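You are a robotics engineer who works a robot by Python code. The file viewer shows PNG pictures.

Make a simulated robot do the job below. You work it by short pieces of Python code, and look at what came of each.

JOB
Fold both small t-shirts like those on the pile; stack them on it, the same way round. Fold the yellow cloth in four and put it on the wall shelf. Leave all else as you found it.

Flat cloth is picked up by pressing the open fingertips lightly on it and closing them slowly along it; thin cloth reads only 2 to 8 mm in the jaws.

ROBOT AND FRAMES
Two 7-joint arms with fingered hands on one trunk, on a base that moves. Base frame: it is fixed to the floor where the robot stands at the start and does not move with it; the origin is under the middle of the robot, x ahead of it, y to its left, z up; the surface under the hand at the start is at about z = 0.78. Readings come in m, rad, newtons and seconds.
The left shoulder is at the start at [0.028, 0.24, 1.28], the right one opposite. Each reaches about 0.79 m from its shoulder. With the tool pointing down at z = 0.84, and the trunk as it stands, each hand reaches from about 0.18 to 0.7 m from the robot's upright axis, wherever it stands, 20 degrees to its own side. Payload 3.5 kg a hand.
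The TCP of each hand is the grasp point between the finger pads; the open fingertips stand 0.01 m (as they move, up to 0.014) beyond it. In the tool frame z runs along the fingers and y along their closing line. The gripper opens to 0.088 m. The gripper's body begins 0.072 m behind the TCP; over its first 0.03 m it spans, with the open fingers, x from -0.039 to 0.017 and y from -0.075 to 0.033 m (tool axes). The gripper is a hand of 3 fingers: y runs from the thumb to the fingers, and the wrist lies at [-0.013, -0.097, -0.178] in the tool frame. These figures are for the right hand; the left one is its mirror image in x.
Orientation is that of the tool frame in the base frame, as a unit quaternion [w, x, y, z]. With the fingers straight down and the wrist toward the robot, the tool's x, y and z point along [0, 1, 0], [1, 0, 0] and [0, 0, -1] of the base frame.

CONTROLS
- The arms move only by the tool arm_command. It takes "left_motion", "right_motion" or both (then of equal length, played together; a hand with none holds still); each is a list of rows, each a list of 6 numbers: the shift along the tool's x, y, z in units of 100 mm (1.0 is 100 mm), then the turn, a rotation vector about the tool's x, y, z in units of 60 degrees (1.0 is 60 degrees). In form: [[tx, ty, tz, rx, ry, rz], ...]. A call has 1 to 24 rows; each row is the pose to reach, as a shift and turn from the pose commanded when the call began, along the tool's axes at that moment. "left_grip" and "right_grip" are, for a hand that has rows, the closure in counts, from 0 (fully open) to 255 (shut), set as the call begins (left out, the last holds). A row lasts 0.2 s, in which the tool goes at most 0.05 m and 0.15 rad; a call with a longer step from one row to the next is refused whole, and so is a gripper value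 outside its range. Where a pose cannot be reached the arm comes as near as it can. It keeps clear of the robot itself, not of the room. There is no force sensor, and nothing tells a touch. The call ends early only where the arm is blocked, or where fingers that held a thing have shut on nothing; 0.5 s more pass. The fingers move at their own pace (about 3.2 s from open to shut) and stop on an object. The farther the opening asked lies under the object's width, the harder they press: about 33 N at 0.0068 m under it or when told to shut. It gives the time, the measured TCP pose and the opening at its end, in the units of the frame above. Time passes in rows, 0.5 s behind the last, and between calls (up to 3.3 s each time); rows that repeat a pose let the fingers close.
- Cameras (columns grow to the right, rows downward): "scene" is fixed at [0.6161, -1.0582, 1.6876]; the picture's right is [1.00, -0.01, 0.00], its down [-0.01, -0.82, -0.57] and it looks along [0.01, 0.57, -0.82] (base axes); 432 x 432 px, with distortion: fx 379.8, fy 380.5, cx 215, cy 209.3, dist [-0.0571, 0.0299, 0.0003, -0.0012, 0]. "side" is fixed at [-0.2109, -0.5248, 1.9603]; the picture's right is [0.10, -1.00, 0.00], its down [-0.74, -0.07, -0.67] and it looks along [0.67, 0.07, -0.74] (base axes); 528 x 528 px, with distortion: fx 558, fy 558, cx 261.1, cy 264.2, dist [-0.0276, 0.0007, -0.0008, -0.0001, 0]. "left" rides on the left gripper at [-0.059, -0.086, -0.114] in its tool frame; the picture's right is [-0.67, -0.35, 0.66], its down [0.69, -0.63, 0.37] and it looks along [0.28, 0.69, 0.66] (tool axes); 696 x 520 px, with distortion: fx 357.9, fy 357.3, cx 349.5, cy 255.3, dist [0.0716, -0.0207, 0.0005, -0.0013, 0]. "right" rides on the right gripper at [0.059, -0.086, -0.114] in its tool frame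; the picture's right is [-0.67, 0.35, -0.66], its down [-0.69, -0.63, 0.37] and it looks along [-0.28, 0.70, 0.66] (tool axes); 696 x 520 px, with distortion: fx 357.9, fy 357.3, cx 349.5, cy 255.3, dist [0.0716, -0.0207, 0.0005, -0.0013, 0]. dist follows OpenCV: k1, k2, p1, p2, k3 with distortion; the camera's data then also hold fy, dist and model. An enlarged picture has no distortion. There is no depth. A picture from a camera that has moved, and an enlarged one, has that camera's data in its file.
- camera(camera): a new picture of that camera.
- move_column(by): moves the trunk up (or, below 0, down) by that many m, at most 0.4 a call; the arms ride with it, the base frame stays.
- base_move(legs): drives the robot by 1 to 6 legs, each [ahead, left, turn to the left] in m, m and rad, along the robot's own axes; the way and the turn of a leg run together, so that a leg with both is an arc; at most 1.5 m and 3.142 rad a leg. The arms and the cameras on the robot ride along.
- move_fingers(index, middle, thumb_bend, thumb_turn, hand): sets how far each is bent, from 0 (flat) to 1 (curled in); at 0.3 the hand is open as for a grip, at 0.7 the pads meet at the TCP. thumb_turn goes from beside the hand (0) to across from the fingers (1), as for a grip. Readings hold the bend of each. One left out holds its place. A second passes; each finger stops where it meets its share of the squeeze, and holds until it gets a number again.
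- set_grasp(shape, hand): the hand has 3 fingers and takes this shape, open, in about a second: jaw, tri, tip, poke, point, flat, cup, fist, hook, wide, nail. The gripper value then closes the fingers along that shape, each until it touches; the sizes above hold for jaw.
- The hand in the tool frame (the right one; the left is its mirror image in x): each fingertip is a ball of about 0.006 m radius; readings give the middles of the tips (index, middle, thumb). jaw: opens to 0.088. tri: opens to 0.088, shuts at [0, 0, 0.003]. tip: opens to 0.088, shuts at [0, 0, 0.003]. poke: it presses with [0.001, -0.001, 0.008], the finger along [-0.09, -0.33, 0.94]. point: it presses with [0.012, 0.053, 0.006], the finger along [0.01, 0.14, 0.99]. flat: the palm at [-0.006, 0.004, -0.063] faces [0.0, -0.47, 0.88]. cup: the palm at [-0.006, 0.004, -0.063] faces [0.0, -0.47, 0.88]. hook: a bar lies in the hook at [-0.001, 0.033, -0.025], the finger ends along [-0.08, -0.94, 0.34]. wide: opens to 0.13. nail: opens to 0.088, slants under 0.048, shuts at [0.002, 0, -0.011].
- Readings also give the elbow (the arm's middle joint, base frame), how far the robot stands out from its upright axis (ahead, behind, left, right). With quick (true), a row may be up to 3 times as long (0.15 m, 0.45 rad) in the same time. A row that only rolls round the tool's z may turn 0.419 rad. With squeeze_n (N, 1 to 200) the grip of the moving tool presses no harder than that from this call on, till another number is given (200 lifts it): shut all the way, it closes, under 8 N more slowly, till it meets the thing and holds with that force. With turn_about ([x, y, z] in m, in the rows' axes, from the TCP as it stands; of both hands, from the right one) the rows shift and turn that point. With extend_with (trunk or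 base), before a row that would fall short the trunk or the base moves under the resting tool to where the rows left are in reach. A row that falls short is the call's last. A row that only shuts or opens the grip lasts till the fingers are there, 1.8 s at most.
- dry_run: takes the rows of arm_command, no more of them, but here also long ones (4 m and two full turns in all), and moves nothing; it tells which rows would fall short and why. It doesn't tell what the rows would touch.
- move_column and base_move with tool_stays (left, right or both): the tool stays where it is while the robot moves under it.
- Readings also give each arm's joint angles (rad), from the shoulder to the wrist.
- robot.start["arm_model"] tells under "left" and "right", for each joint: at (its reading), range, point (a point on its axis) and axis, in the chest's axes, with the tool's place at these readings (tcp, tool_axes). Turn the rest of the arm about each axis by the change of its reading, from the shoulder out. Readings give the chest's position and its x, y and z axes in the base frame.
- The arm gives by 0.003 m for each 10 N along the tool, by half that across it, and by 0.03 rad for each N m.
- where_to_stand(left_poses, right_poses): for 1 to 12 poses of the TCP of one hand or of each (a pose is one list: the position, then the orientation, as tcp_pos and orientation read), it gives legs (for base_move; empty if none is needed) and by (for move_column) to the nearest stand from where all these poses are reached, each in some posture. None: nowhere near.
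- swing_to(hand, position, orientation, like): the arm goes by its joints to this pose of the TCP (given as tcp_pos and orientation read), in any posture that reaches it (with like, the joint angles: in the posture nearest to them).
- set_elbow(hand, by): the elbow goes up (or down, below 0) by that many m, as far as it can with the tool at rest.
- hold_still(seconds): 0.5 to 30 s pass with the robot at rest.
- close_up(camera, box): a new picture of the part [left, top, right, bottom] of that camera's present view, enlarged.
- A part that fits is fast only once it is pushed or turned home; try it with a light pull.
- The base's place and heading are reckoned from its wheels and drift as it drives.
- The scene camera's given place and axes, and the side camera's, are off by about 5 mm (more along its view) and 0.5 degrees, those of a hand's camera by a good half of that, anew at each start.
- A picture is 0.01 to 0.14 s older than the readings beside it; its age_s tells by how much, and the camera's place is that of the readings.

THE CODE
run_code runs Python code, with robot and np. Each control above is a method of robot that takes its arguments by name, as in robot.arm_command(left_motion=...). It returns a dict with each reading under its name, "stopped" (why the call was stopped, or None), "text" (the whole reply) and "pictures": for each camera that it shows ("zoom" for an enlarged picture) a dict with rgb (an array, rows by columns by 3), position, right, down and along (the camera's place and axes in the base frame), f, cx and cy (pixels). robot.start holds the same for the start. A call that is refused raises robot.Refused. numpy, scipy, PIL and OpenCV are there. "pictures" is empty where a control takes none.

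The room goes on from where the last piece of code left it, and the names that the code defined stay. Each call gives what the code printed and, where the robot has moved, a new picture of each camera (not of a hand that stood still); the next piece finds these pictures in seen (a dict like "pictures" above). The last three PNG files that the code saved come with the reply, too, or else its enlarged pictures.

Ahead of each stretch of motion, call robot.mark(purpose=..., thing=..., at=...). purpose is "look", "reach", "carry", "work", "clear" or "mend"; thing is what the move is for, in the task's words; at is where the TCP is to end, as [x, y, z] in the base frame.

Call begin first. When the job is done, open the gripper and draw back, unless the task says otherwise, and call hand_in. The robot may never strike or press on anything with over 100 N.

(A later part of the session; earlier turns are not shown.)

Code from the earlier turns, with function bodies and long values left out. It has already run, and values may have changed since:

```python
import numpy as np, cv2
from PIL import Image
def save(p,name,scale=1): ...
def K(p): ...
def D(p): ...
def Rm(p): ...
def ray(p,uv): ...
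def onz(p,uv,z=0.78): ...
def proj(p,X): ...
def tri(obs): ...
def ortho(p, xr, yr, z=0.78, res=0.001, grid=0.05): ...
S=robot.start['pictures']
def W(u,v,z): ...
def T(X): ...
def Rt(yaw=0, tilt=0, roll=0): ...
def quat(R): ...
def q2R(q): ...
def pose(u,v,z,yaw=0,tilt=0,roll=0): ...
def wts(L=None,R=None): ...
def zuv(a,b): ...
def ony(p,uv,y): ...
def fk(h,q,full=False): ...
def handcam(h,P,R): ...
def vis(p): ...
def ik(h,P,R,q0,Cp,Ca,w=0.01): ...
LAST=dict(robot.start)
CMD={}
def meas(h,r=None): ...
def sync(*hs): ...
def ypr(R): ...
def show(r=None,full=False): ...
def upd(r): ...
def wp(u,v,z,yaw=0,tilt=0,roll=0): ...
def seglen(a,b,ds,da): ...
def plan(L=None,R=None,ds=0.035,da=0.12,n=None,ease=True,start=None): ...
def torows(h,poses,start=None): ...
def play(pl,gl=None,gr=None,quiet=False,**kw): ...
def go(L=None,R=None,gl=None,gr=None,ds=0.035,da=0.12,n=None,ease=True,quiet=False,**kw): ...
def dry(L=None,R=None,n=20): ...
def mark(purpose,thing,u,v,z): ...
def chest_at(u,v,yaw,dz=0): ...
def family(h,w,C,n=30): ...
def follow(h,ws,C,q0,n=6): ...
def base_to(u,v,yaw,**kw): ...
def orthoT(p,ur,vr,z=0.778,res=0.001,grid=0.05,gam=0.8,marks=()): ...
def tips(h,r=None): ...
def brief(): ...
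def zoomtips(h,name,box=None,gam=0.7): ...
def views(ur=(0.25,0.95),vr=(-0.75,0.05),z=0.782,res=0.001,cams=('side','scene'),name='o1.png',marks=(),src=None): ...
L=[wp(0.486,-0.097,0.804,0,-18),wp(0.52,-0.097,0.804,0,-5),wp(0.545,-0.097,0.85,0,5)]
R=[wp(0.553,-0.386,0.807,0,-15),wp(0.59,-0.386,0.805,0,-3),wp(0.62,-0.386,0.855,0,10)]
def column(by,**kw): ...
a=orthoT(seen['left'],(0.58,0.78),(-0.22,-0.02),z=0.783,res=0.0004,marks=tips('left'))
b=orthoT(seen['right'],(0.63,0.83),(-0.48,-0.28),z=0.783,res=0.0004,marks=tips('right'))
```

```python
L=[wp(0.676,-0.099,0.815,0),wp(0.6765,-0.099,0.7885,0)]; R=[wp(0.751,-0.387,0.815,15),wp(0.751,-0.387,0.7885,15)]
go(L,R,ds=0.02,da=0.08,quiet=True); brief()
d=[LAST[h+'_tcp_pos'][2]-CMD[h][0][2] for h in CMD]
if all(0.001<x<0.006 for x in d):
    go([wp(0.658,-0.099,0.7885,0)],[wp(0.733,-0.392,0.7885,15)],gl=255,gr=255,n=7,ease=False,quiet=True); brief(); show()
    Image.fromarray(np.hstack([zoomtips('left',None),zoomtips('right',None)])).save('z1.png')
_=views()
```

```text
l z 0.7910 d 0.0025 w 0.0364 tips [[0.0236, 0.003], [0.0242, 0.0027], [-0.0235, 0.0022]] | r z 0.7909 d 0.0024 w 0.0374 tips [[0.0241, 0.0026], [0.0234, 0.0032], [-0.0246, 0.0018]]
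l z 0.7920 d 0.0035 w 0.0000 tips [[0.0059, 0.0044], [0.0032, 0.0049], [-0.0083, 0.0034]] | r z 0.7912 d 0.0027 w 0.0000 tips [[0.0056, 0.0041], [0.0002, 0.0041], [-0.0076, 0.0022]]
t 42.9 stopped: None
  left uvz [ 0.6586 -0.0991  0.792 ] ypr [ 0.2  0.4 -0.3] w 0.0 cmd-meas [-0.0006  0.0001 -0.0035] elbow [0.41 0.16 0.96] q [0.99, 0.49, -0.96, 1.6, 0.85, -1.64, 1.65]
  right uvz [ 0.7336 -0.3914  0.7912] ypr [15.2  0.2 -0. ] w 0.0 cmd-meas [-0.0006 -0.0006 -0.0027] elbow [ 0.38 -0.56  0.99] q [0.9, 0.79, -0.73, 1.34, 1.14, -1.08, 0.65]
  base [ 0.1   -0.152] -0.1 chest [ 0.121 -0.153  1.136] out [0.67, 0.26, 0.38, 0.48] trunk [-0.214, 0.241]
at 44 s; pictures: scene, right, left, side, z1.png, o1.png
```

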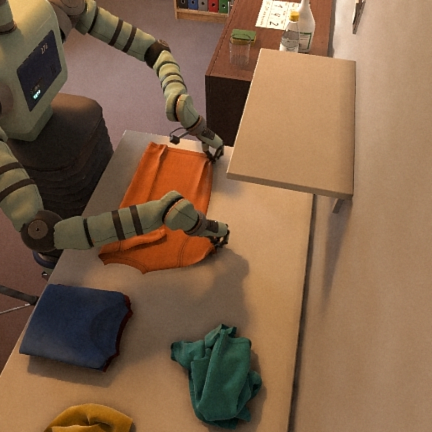

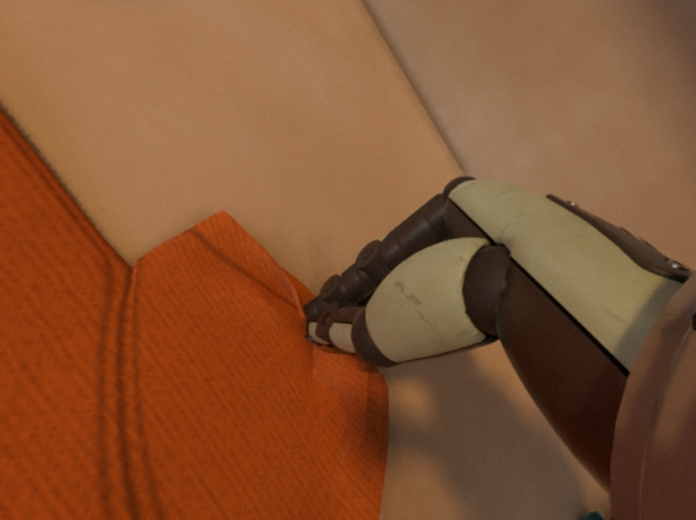

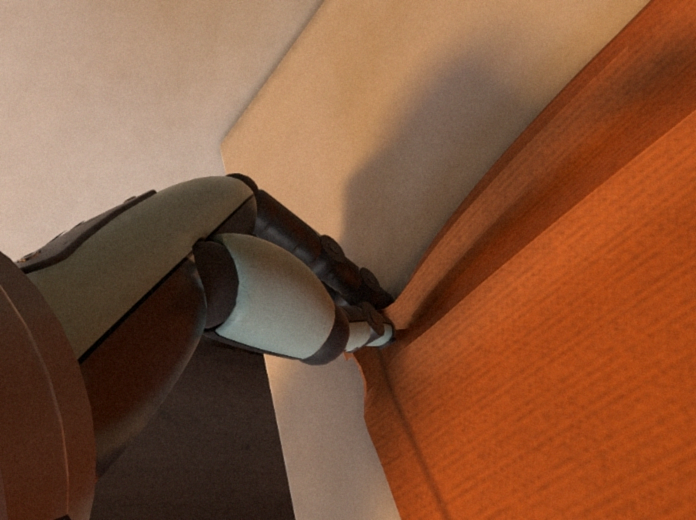

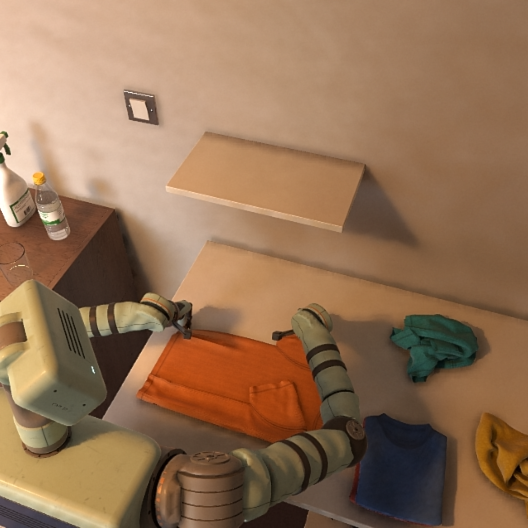

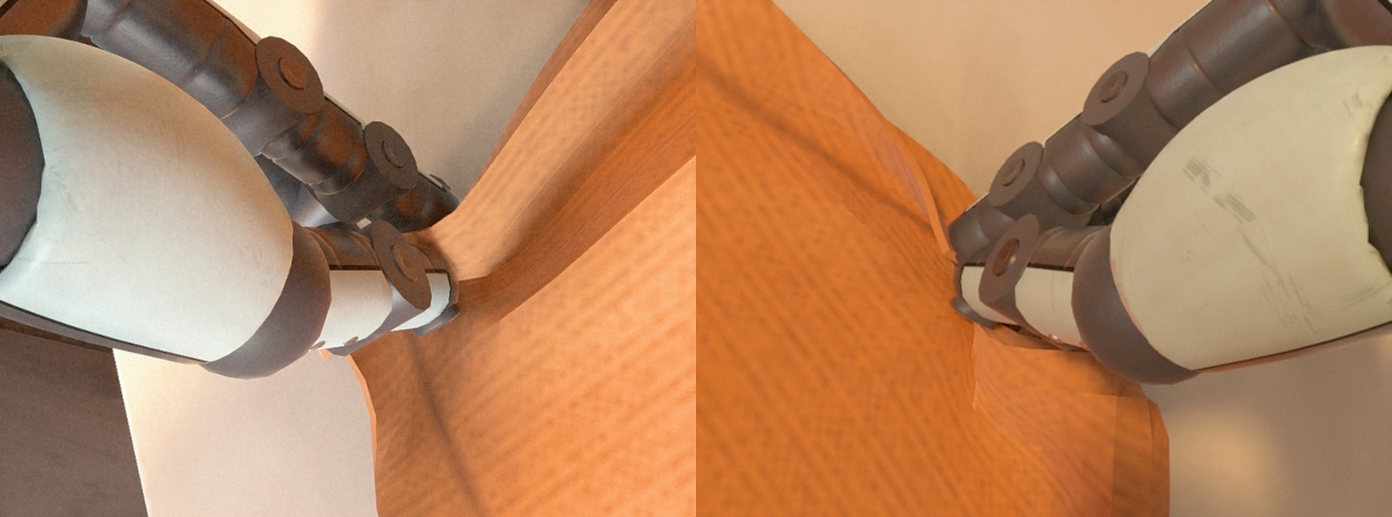

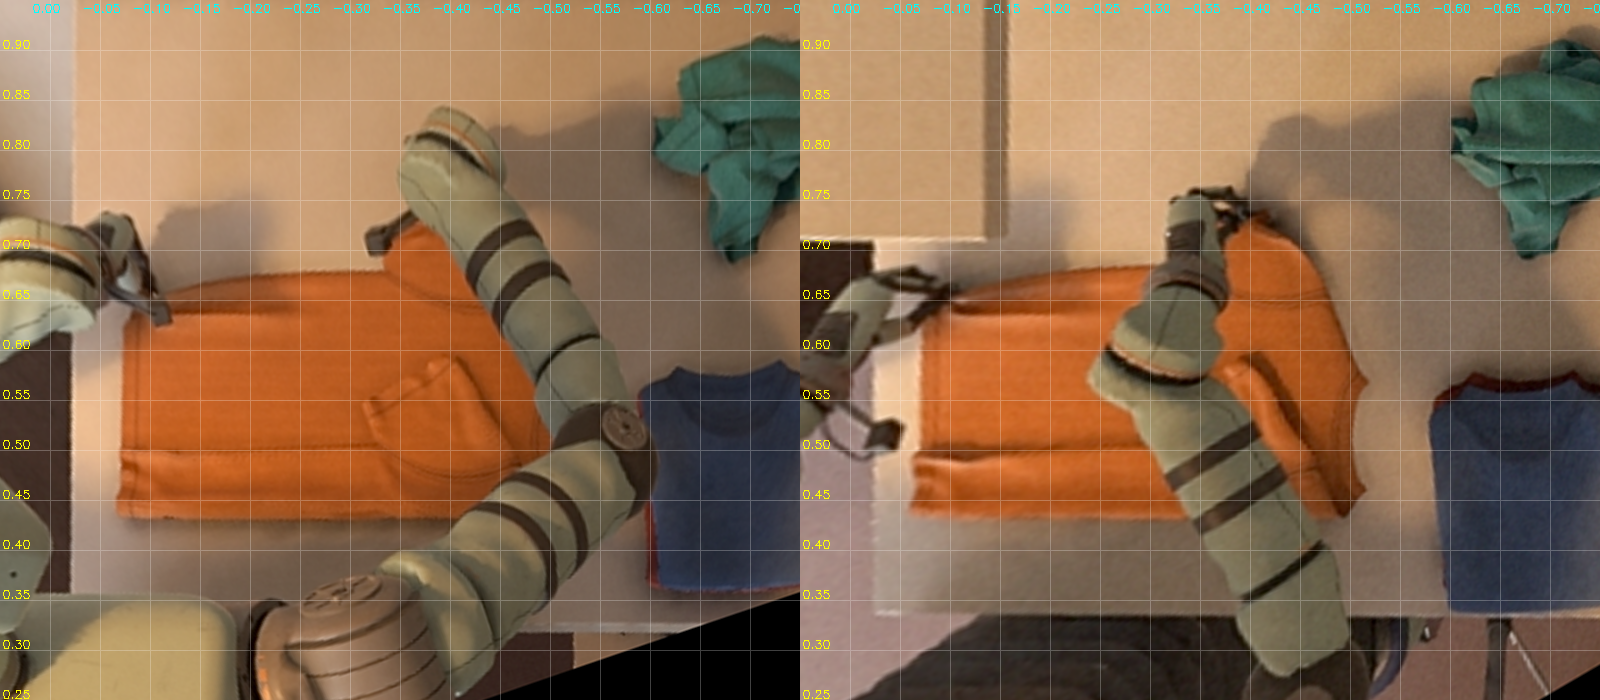

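```python
mark('work','orange t-shirt',0.492,-0.39,0.812)
L=[wp(0.65,-0.099,0.812,0),wp(0.63,-0.099,0.83,0,0),wp(0.603,-0.099,0.837,0,5),wp(0.582,-0.099,0.826,0,14)]
R=[wp(0.718,-0.392,0.832,13),wp(0.672,-0.392,0.885,8),wp(0.60,-0.392,0.90,3,5),wp(0.535,-0.392,0.866,0,14)]
print(dry(L+[wp(0.557,-0.099,0.804,0,25)],R+[wp(0.492,-0.392,0.812,0,25)]))
go(L,R,ds=0.024)
_=views()
```

```text
every row is in reach
left fingertips at the last pose, as now bent (base frame): [[0.522, -0.232, 0.802], [0.525, -0.217, 0.801], [0.516, -0.224, 0.799]]
right fingertips at the last pose, as now bent (base frame): [[0.39, -0.491, 0.809], [0.386, -0.505, 0.808], [0.385, -0.495, 0.809]]
t 46.5 stopped: None
  left uvz [ 0.5822 -0.0991  0.8257] ypr [ 0.1 14.   0.3] w 0.0 cmd-meas [-0.0002  0.0001  0.0003] elbow [0.38 0.19 0.94] q [0.84, 0.55, -1.04, 2.04, 0.63, -1.93, 1.94]
  right uvz [ 0.5348 -0.3927  0.8657] ypr [-0.  13.9  0.2] w 0.0 cmd-meas [0.0002 0.0007 0.0003] elbow [ 0.25 -0.65  1.01] q [0.41, 1.16, -0.62, 2.44, 0.68, -1.54, 1.68]
  base [ 0.1   -0.152] -0.1 chest [ 0.121 -0.153  1.136] out [0.51, 0.26, 0.41, 0.57] trunk [-0.214, 0.241]
at 47 s; pictures: scene, right, left, side, o1.png
```

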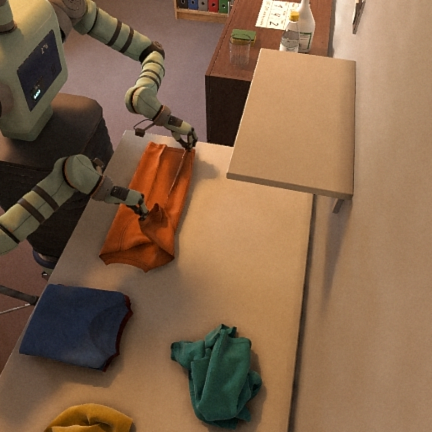

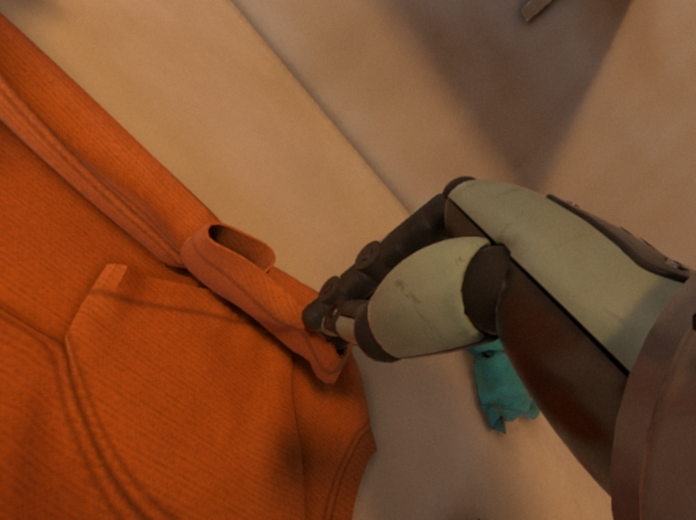

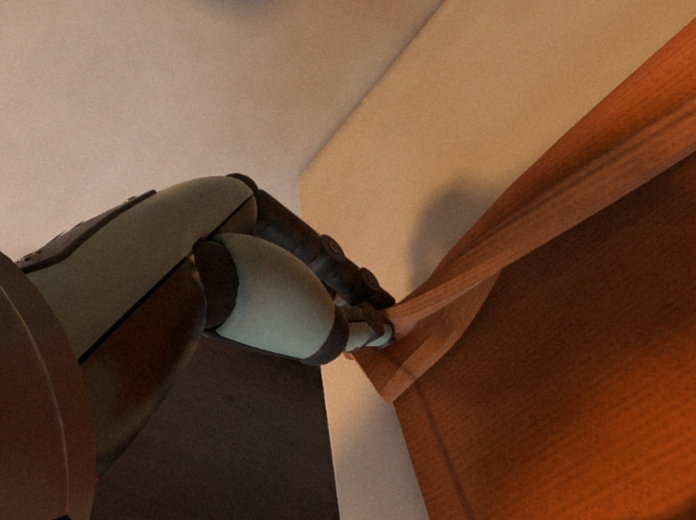

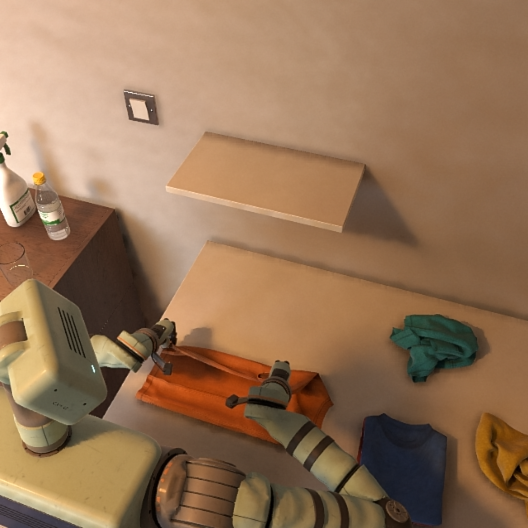

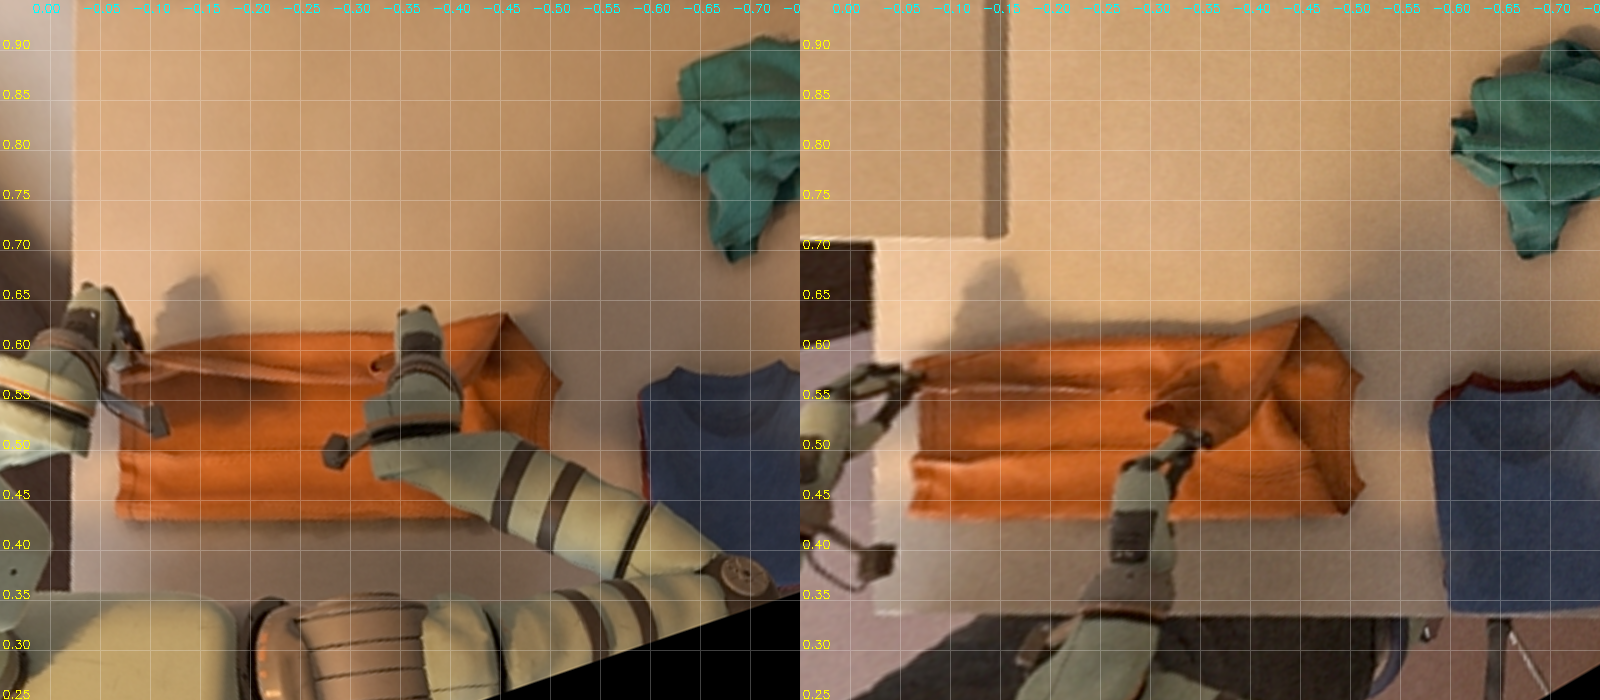

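```python
Image.fromarray(np.hstack([zoomtips('left',None,[280,200,560,440]),zoomtips('right',None,[150,200,430,440])])).save('z1.png')
def zoomw(cam,ur,vr,z=0.8):
    p=S[cam]; uv=proj(p,[W(u,v,z) for u in ur for v in vr]); n=p['rgb'].shape[0]
    a=uv.min(0); b=uv.max(0); c=(a+b)/2; hw=min((b-a).max()/2,n/2); c=np.clip(c,hw,n-hw)
    return robot.close_up(camera=cam,box=[int(c[0]-hw),int(c[1]-hw),int(c[0]+hw),int(c[1]+hw)])['pictures']['zoom']
def gam(p,g=0.75,size=None):
    im=(255*(np.asarray(p['rgb'])/255.)**g).astype(np.uint8)
    return cv2.resize(im,(size,size),interpolation=cv2.INTER_CUBIC) if size else im
def both(ur,vr,name='z2.png',z=0.8,size=800):
    a=zoomw('side',ur,vr,z); b=zoomw('scene',ur,vr,z)
    Image.fromarray(np.hstack([gam(a,size=size),gam(b,size=size)])).save(name); return {'side':a,'scene':b}
_=both((0.42,0.66),(-0.53,-0.05))
```

```text
at 47 s; pictures: z1.png, z2.png
```

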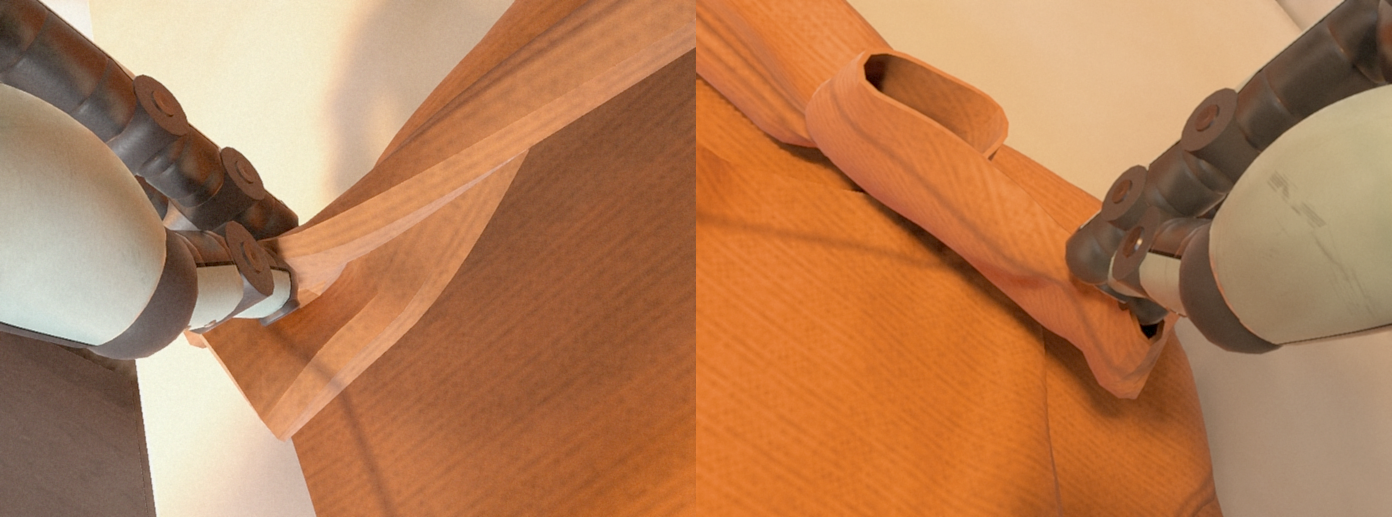

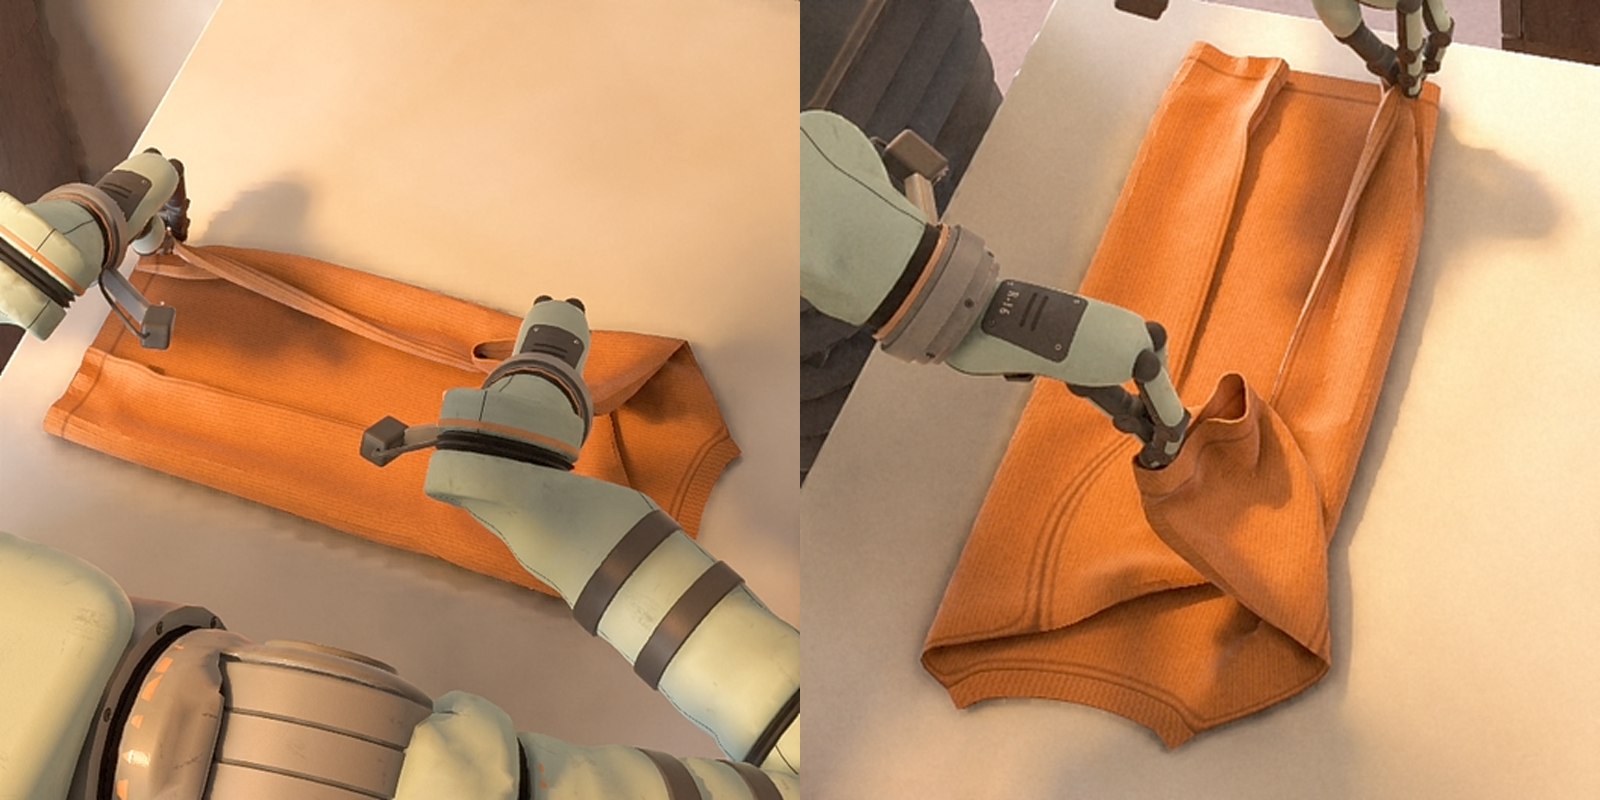

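```python
L=[wp(0.56,-0.099,0.822,0,18),wp(0.54,-0.099,0.81,0,22)]; R=[wp(0.50,-0.395,0.845,0,12),wp(0.468,-0.398,0.82,0,10)]
t=dry(L,R); print(t)
if t.startswith('every'):
    go(L,R,ds=0.016)
    _=both((0.42,0.66),(-0.53,-0.05)); _=views()
```

```text
every row is in reach
left fingertips at the last pose, as now bent (base frame): [[0.505, -0.228, 0.807], [0.509, -0.213, 0.807], [0.499, -0.22, 0.805]]
right fingertips at the last pose, as now bent (base frame): [[0.362, -0.49, 0.818], [0.362, -0.506, 0.816], [0.364, -0.497, 0.819]]
t 48.6 stopped: None
  left uvz [ 0.5407 -0.0994  0.8099] ypr [ 0.1 22.2  0.2] w 0.0 cmd-meas [-0.0007  0.0004  0.0001] elbow [0.35 0.2  0.92] q [0.74, 0.56, -1.19, 2.13, 0.35, -1.97, 2.06]
  right uvz [ 0.4686 -0.3985  0.8199] ypr [ 0.2 10.   0. ] w 0.0 cmd-meas [-0.0006  0.0005  0.0001] elbow [ 0.17 -0.64  0.96] q [0.04, 1.0, -0.46, 2.51, 0.53, -1.52, 1.48]
  base [ 0.1   -0.152] -0.1 chest [ 0.121 -0.153  1.136] out [0.46, 0.26, 0.41, 0.56] trunk [-0.214, 0.241]
at 49 s; pictures: scene, right, left, side, z2.png, o1.png
```

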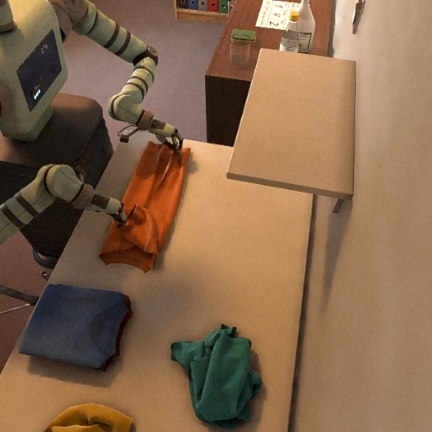

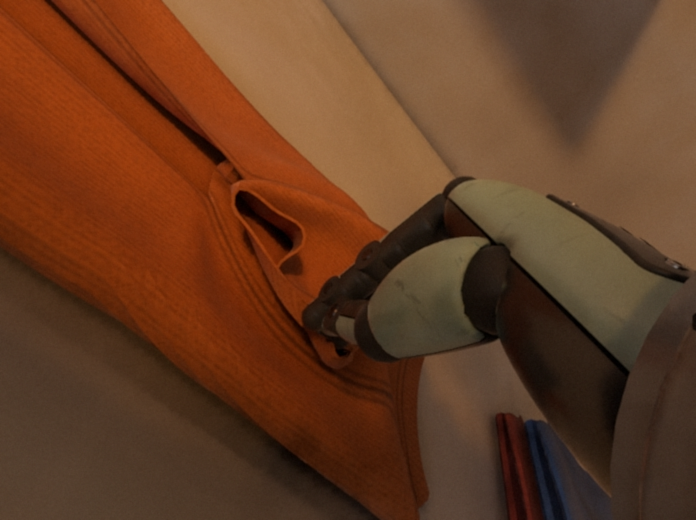

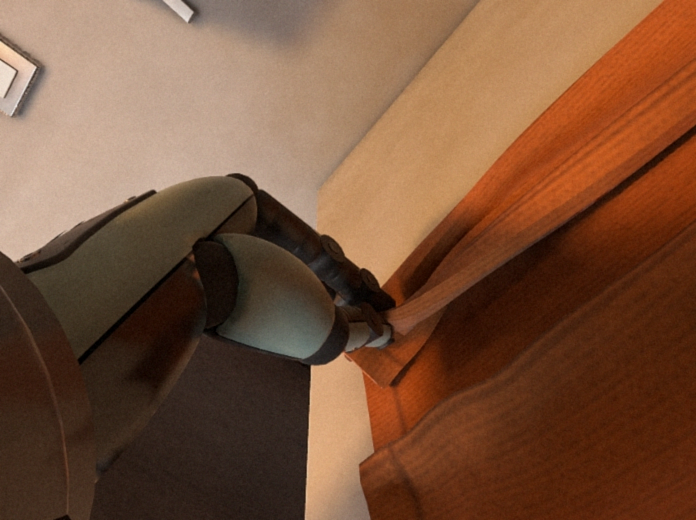

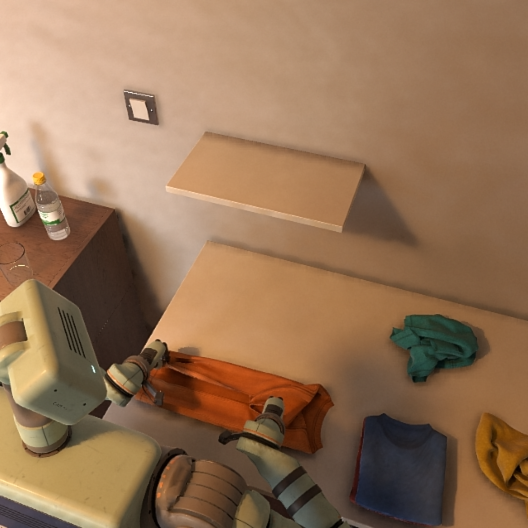

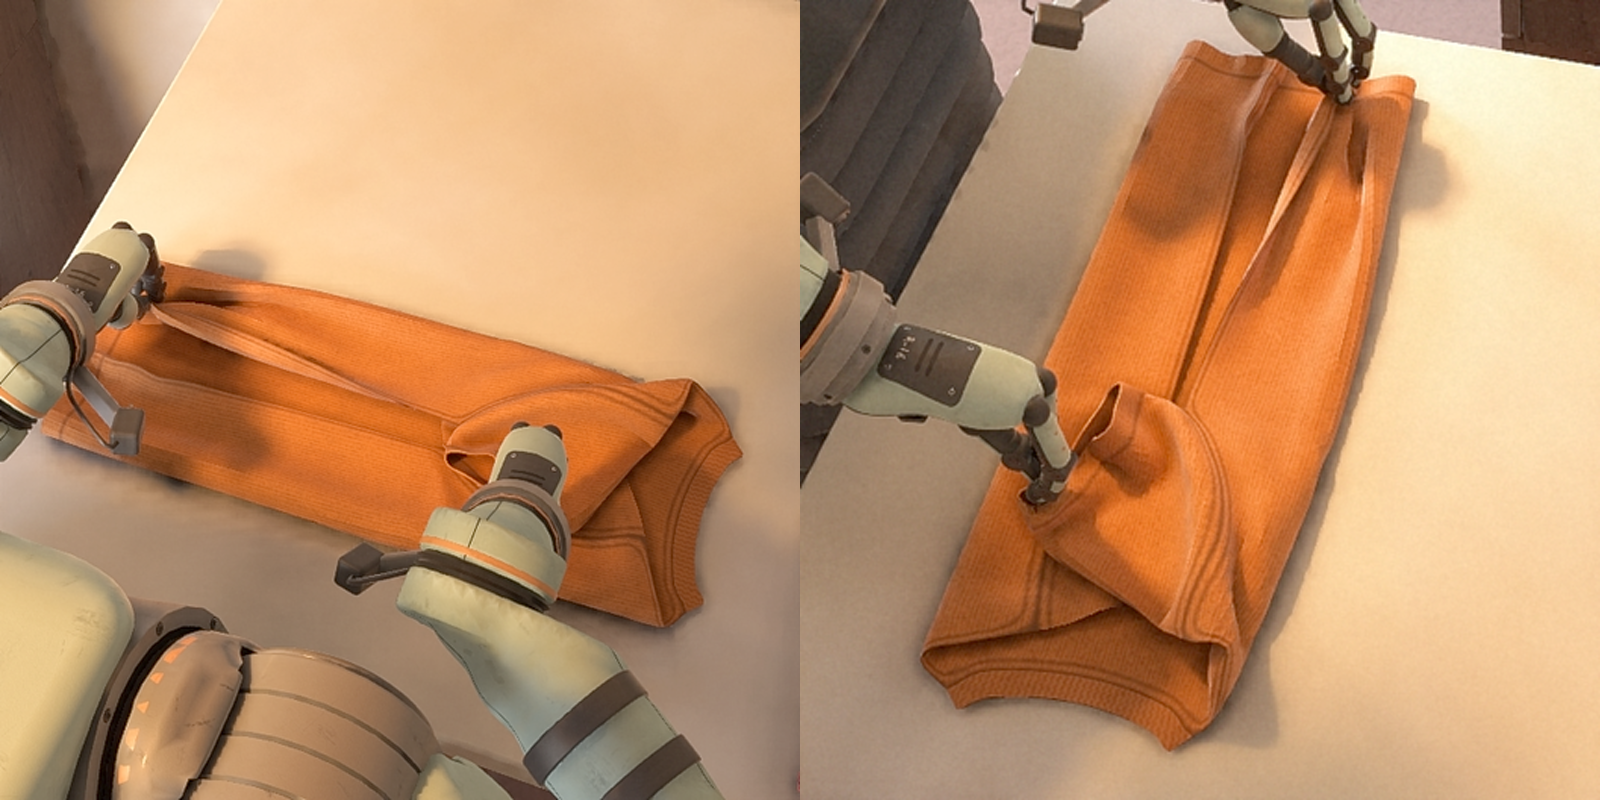

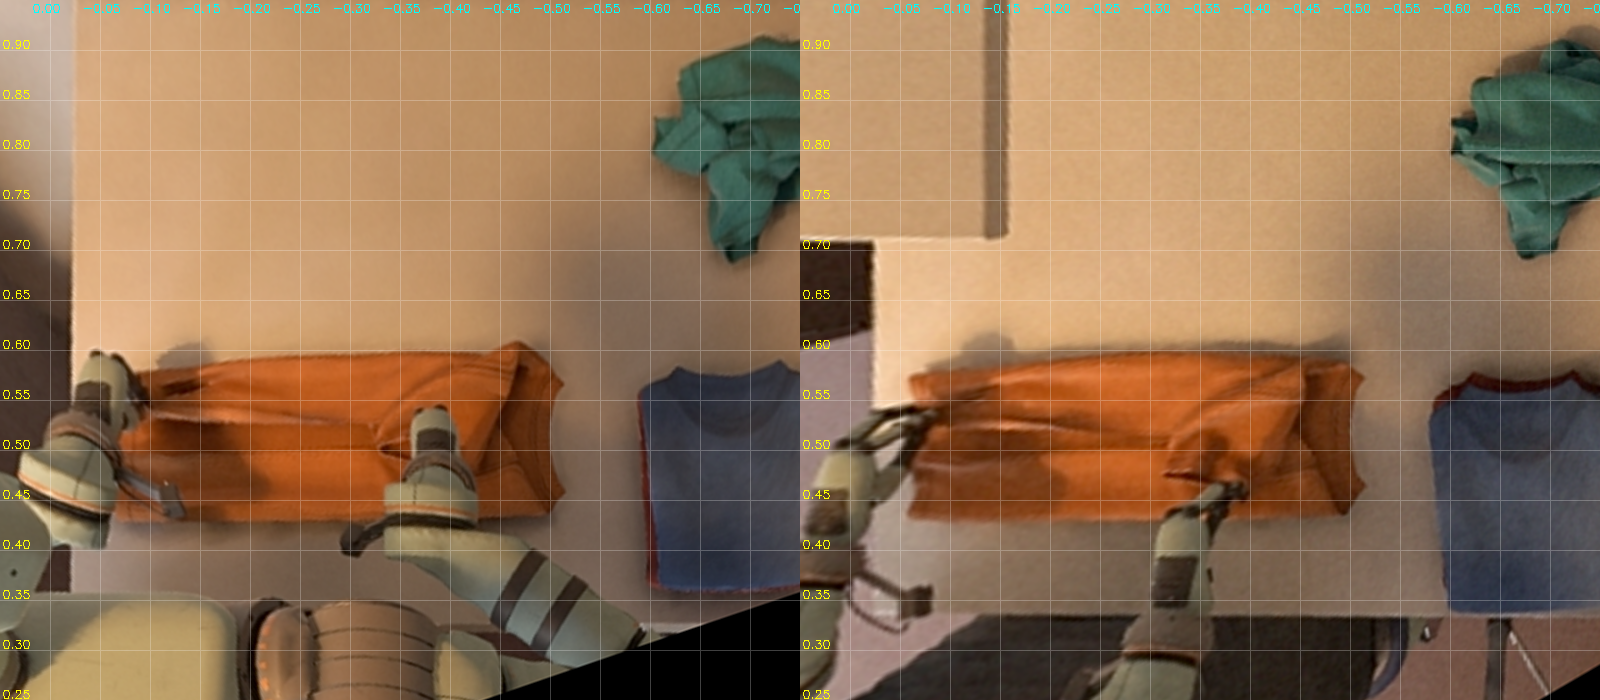

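```python
L=[wp(0.568,-0.099,0.805,0,22)]; R=[wp(0.476,-0.40,0.811,0,12)]
go(L,R,ds=0.01)
_=both((0.42,0.66),(-0.53,-0.05)); _=views()
```

```text
t 49.9 stopped: None
  left uvz [ 0.5679 -0.0992  0.8053] ypr [-0.  22.1  0.1] w 0.0 cmd-meas [ 0.0001  0.0002 -0.0003] elbow [0.36 0.2  0.93] q [0.79, 0.56, -1.18, 2.05, 0.36, -1.87, 2.03]
  right uvz [ 0.4763 -0.4003  0.811 ] ypr [ 0.2 11.9  0.1] w 0.0 cmd-meas [-0.0003  0.0003  0.    ] elbow [ 0.16 -0.64  0.95] q [0.03, 0.99, -0.48, 2.47, 0.45, -1.44, 1.46]
  base [ 0.1   -0.152] -0.1 chest [ 0.121 -0.153  1.136] out [0.49, 0.26, 0.41, 0.56] trunk [-0.214, 0.241]
at 50 s; pictures: scene, right, left, side, z2.png, o1.png
```

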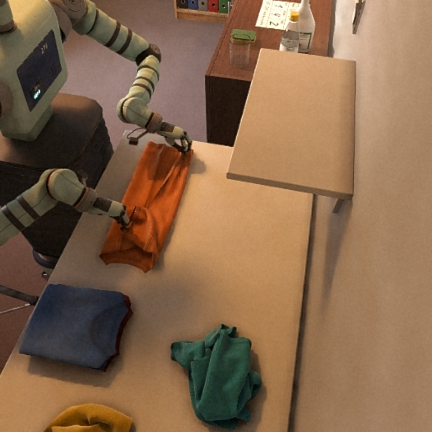

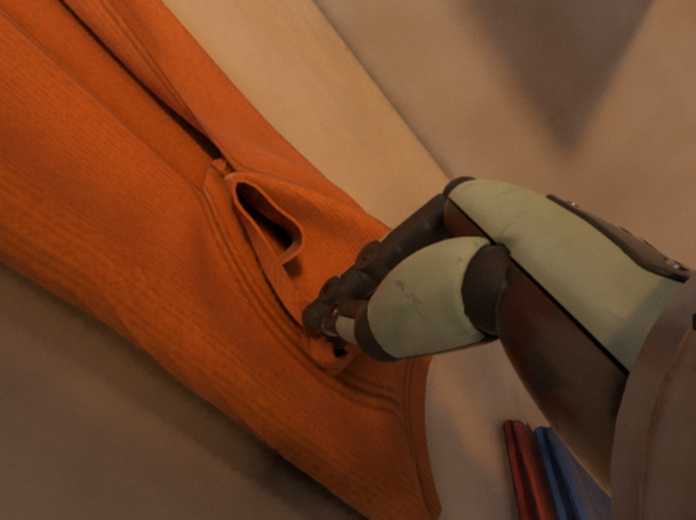

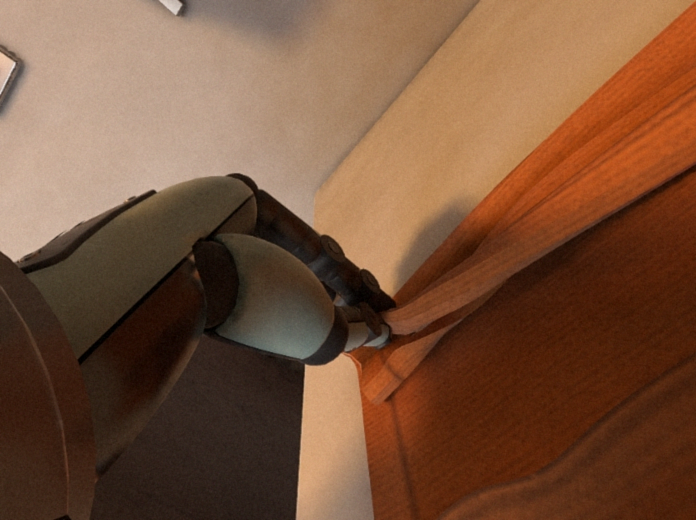

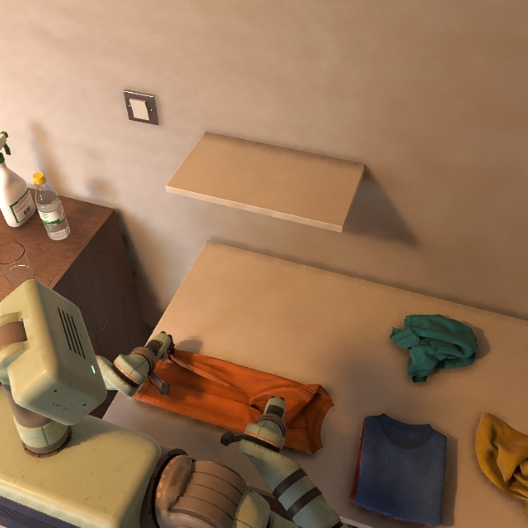

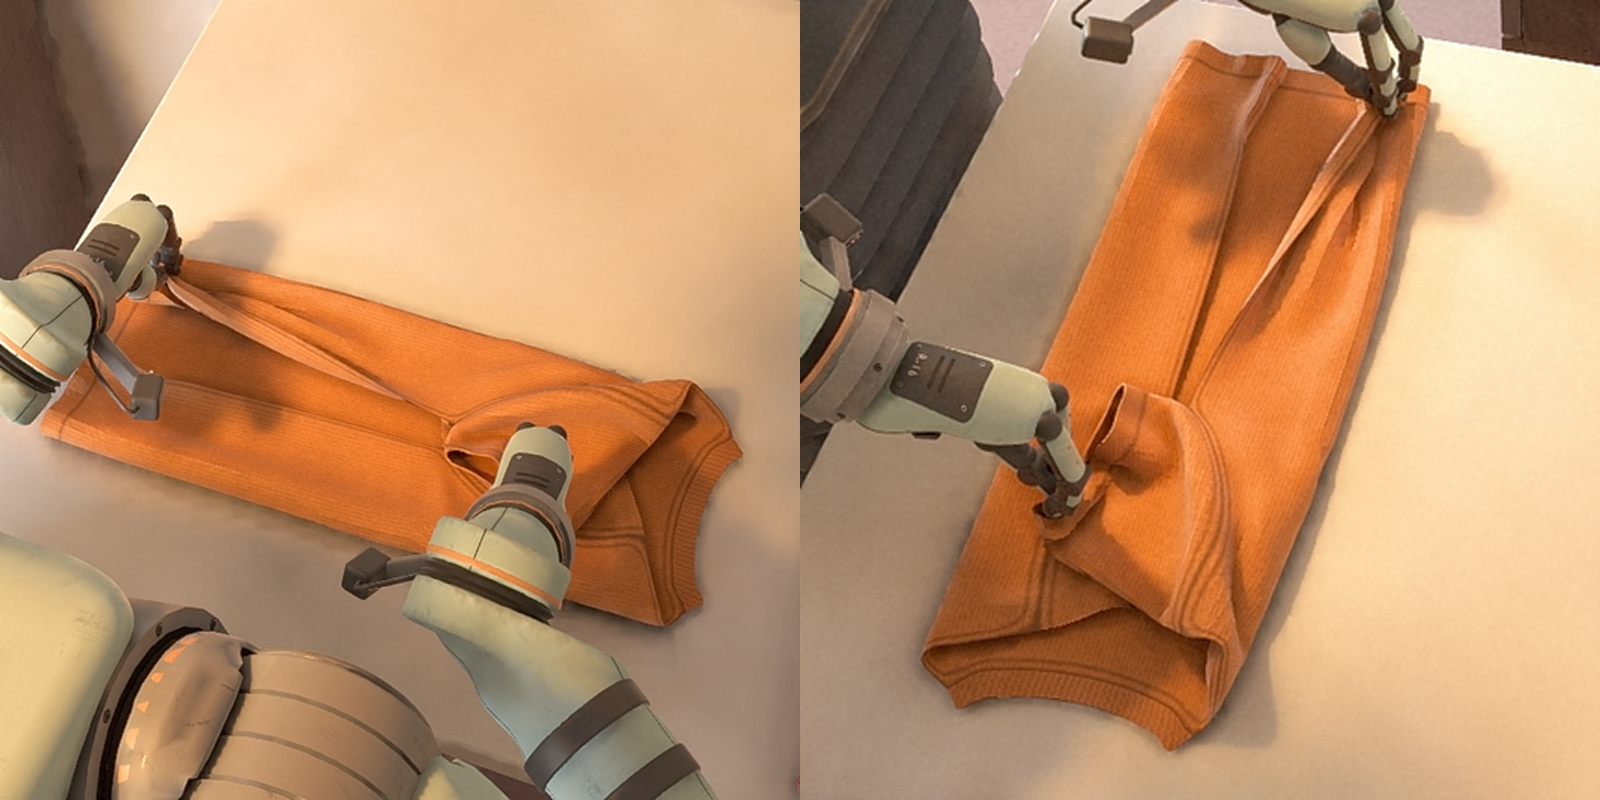

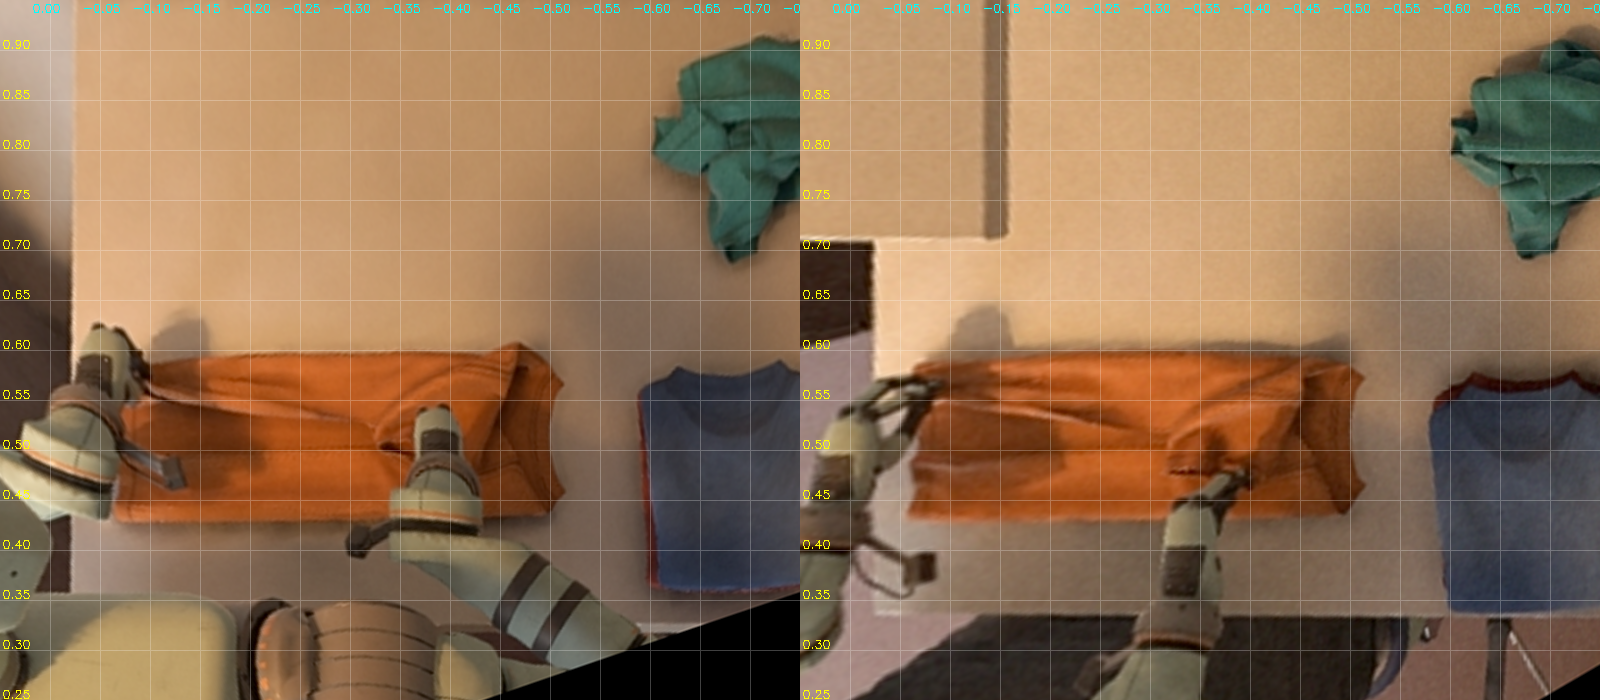

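```python
L0=[wp(0.552,-0.099,0.805,0,22)]; R0_=[wp(0.47,-0.40,0.811,0,8)]
L=[wp(0.545,-0.099,0.805,0,15),wp(0.51,-0.099,0.805,0,3),wp(0.50,-0.099,0.86,0,0)]; R=[wp(0.465,-0.40,0.811,0,3),wp(0.452,-0.40,0.814,0,-8),wp(0.475,-0.41,0.865,0,-14)]
t=dry(L0+L,R0_+R); print(t)
if t.startswith('every'):
    go(L0,R0_,n=2,quiet=True)
    mark('clear','orange t-shirt',0.475,-0.41,0.865)
    go(L,R,gl=160,gr=170,ds=0.014,da=0.05)
    _=both((0.42,0.66),(-0.53,-0.05)); _=views()
```

```text
every row is in reach
left fingertips at the last pose, as now bent (base frame): [[0.464, -0.217, 0.857], [0.468, -0.203, 0.856], [0.459, -0.209, 0.857]]
right fingertips at the last pose, as now bent (base frame): [[0.365, -0.503, 0.864], [0.364, -0.519, 0.861], [0.368, -0.51, 0.864]]
t 53.6 stopped: None
  left uvz [ 0.5008 -0.0995  0.8597] ypr [-0.1  0.3  0. ] w 0.0338 cmd-meas [-0.0008  0.0005  0.0003] elbow [0.34 0.16 0.89] q [0.68, 0.38, -0.81, 2.26, 1.12, -2.55, 2.09]
  right uvz [ 0.4748 -0.4104  0.8647] ypr [  0.1 -13.9   0. ] w 0.0288 cmd-meas [0.0002 0.0004 0.0003] elbow [ 0.26 -0.65  1.01] q [0.42, 1.14, -0.39, 2.4, 1.49, -1.93, 1.64]
  base [ 0.1   -0.152] -0.1 chest [ 0.121 -0.153  1.136] out [0.45, 0.26, 0.38, 0.57] trunk [-0.214, 0.241]
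at 54 s; pictures: scene, right, left, side, z2.png, o1.png
```

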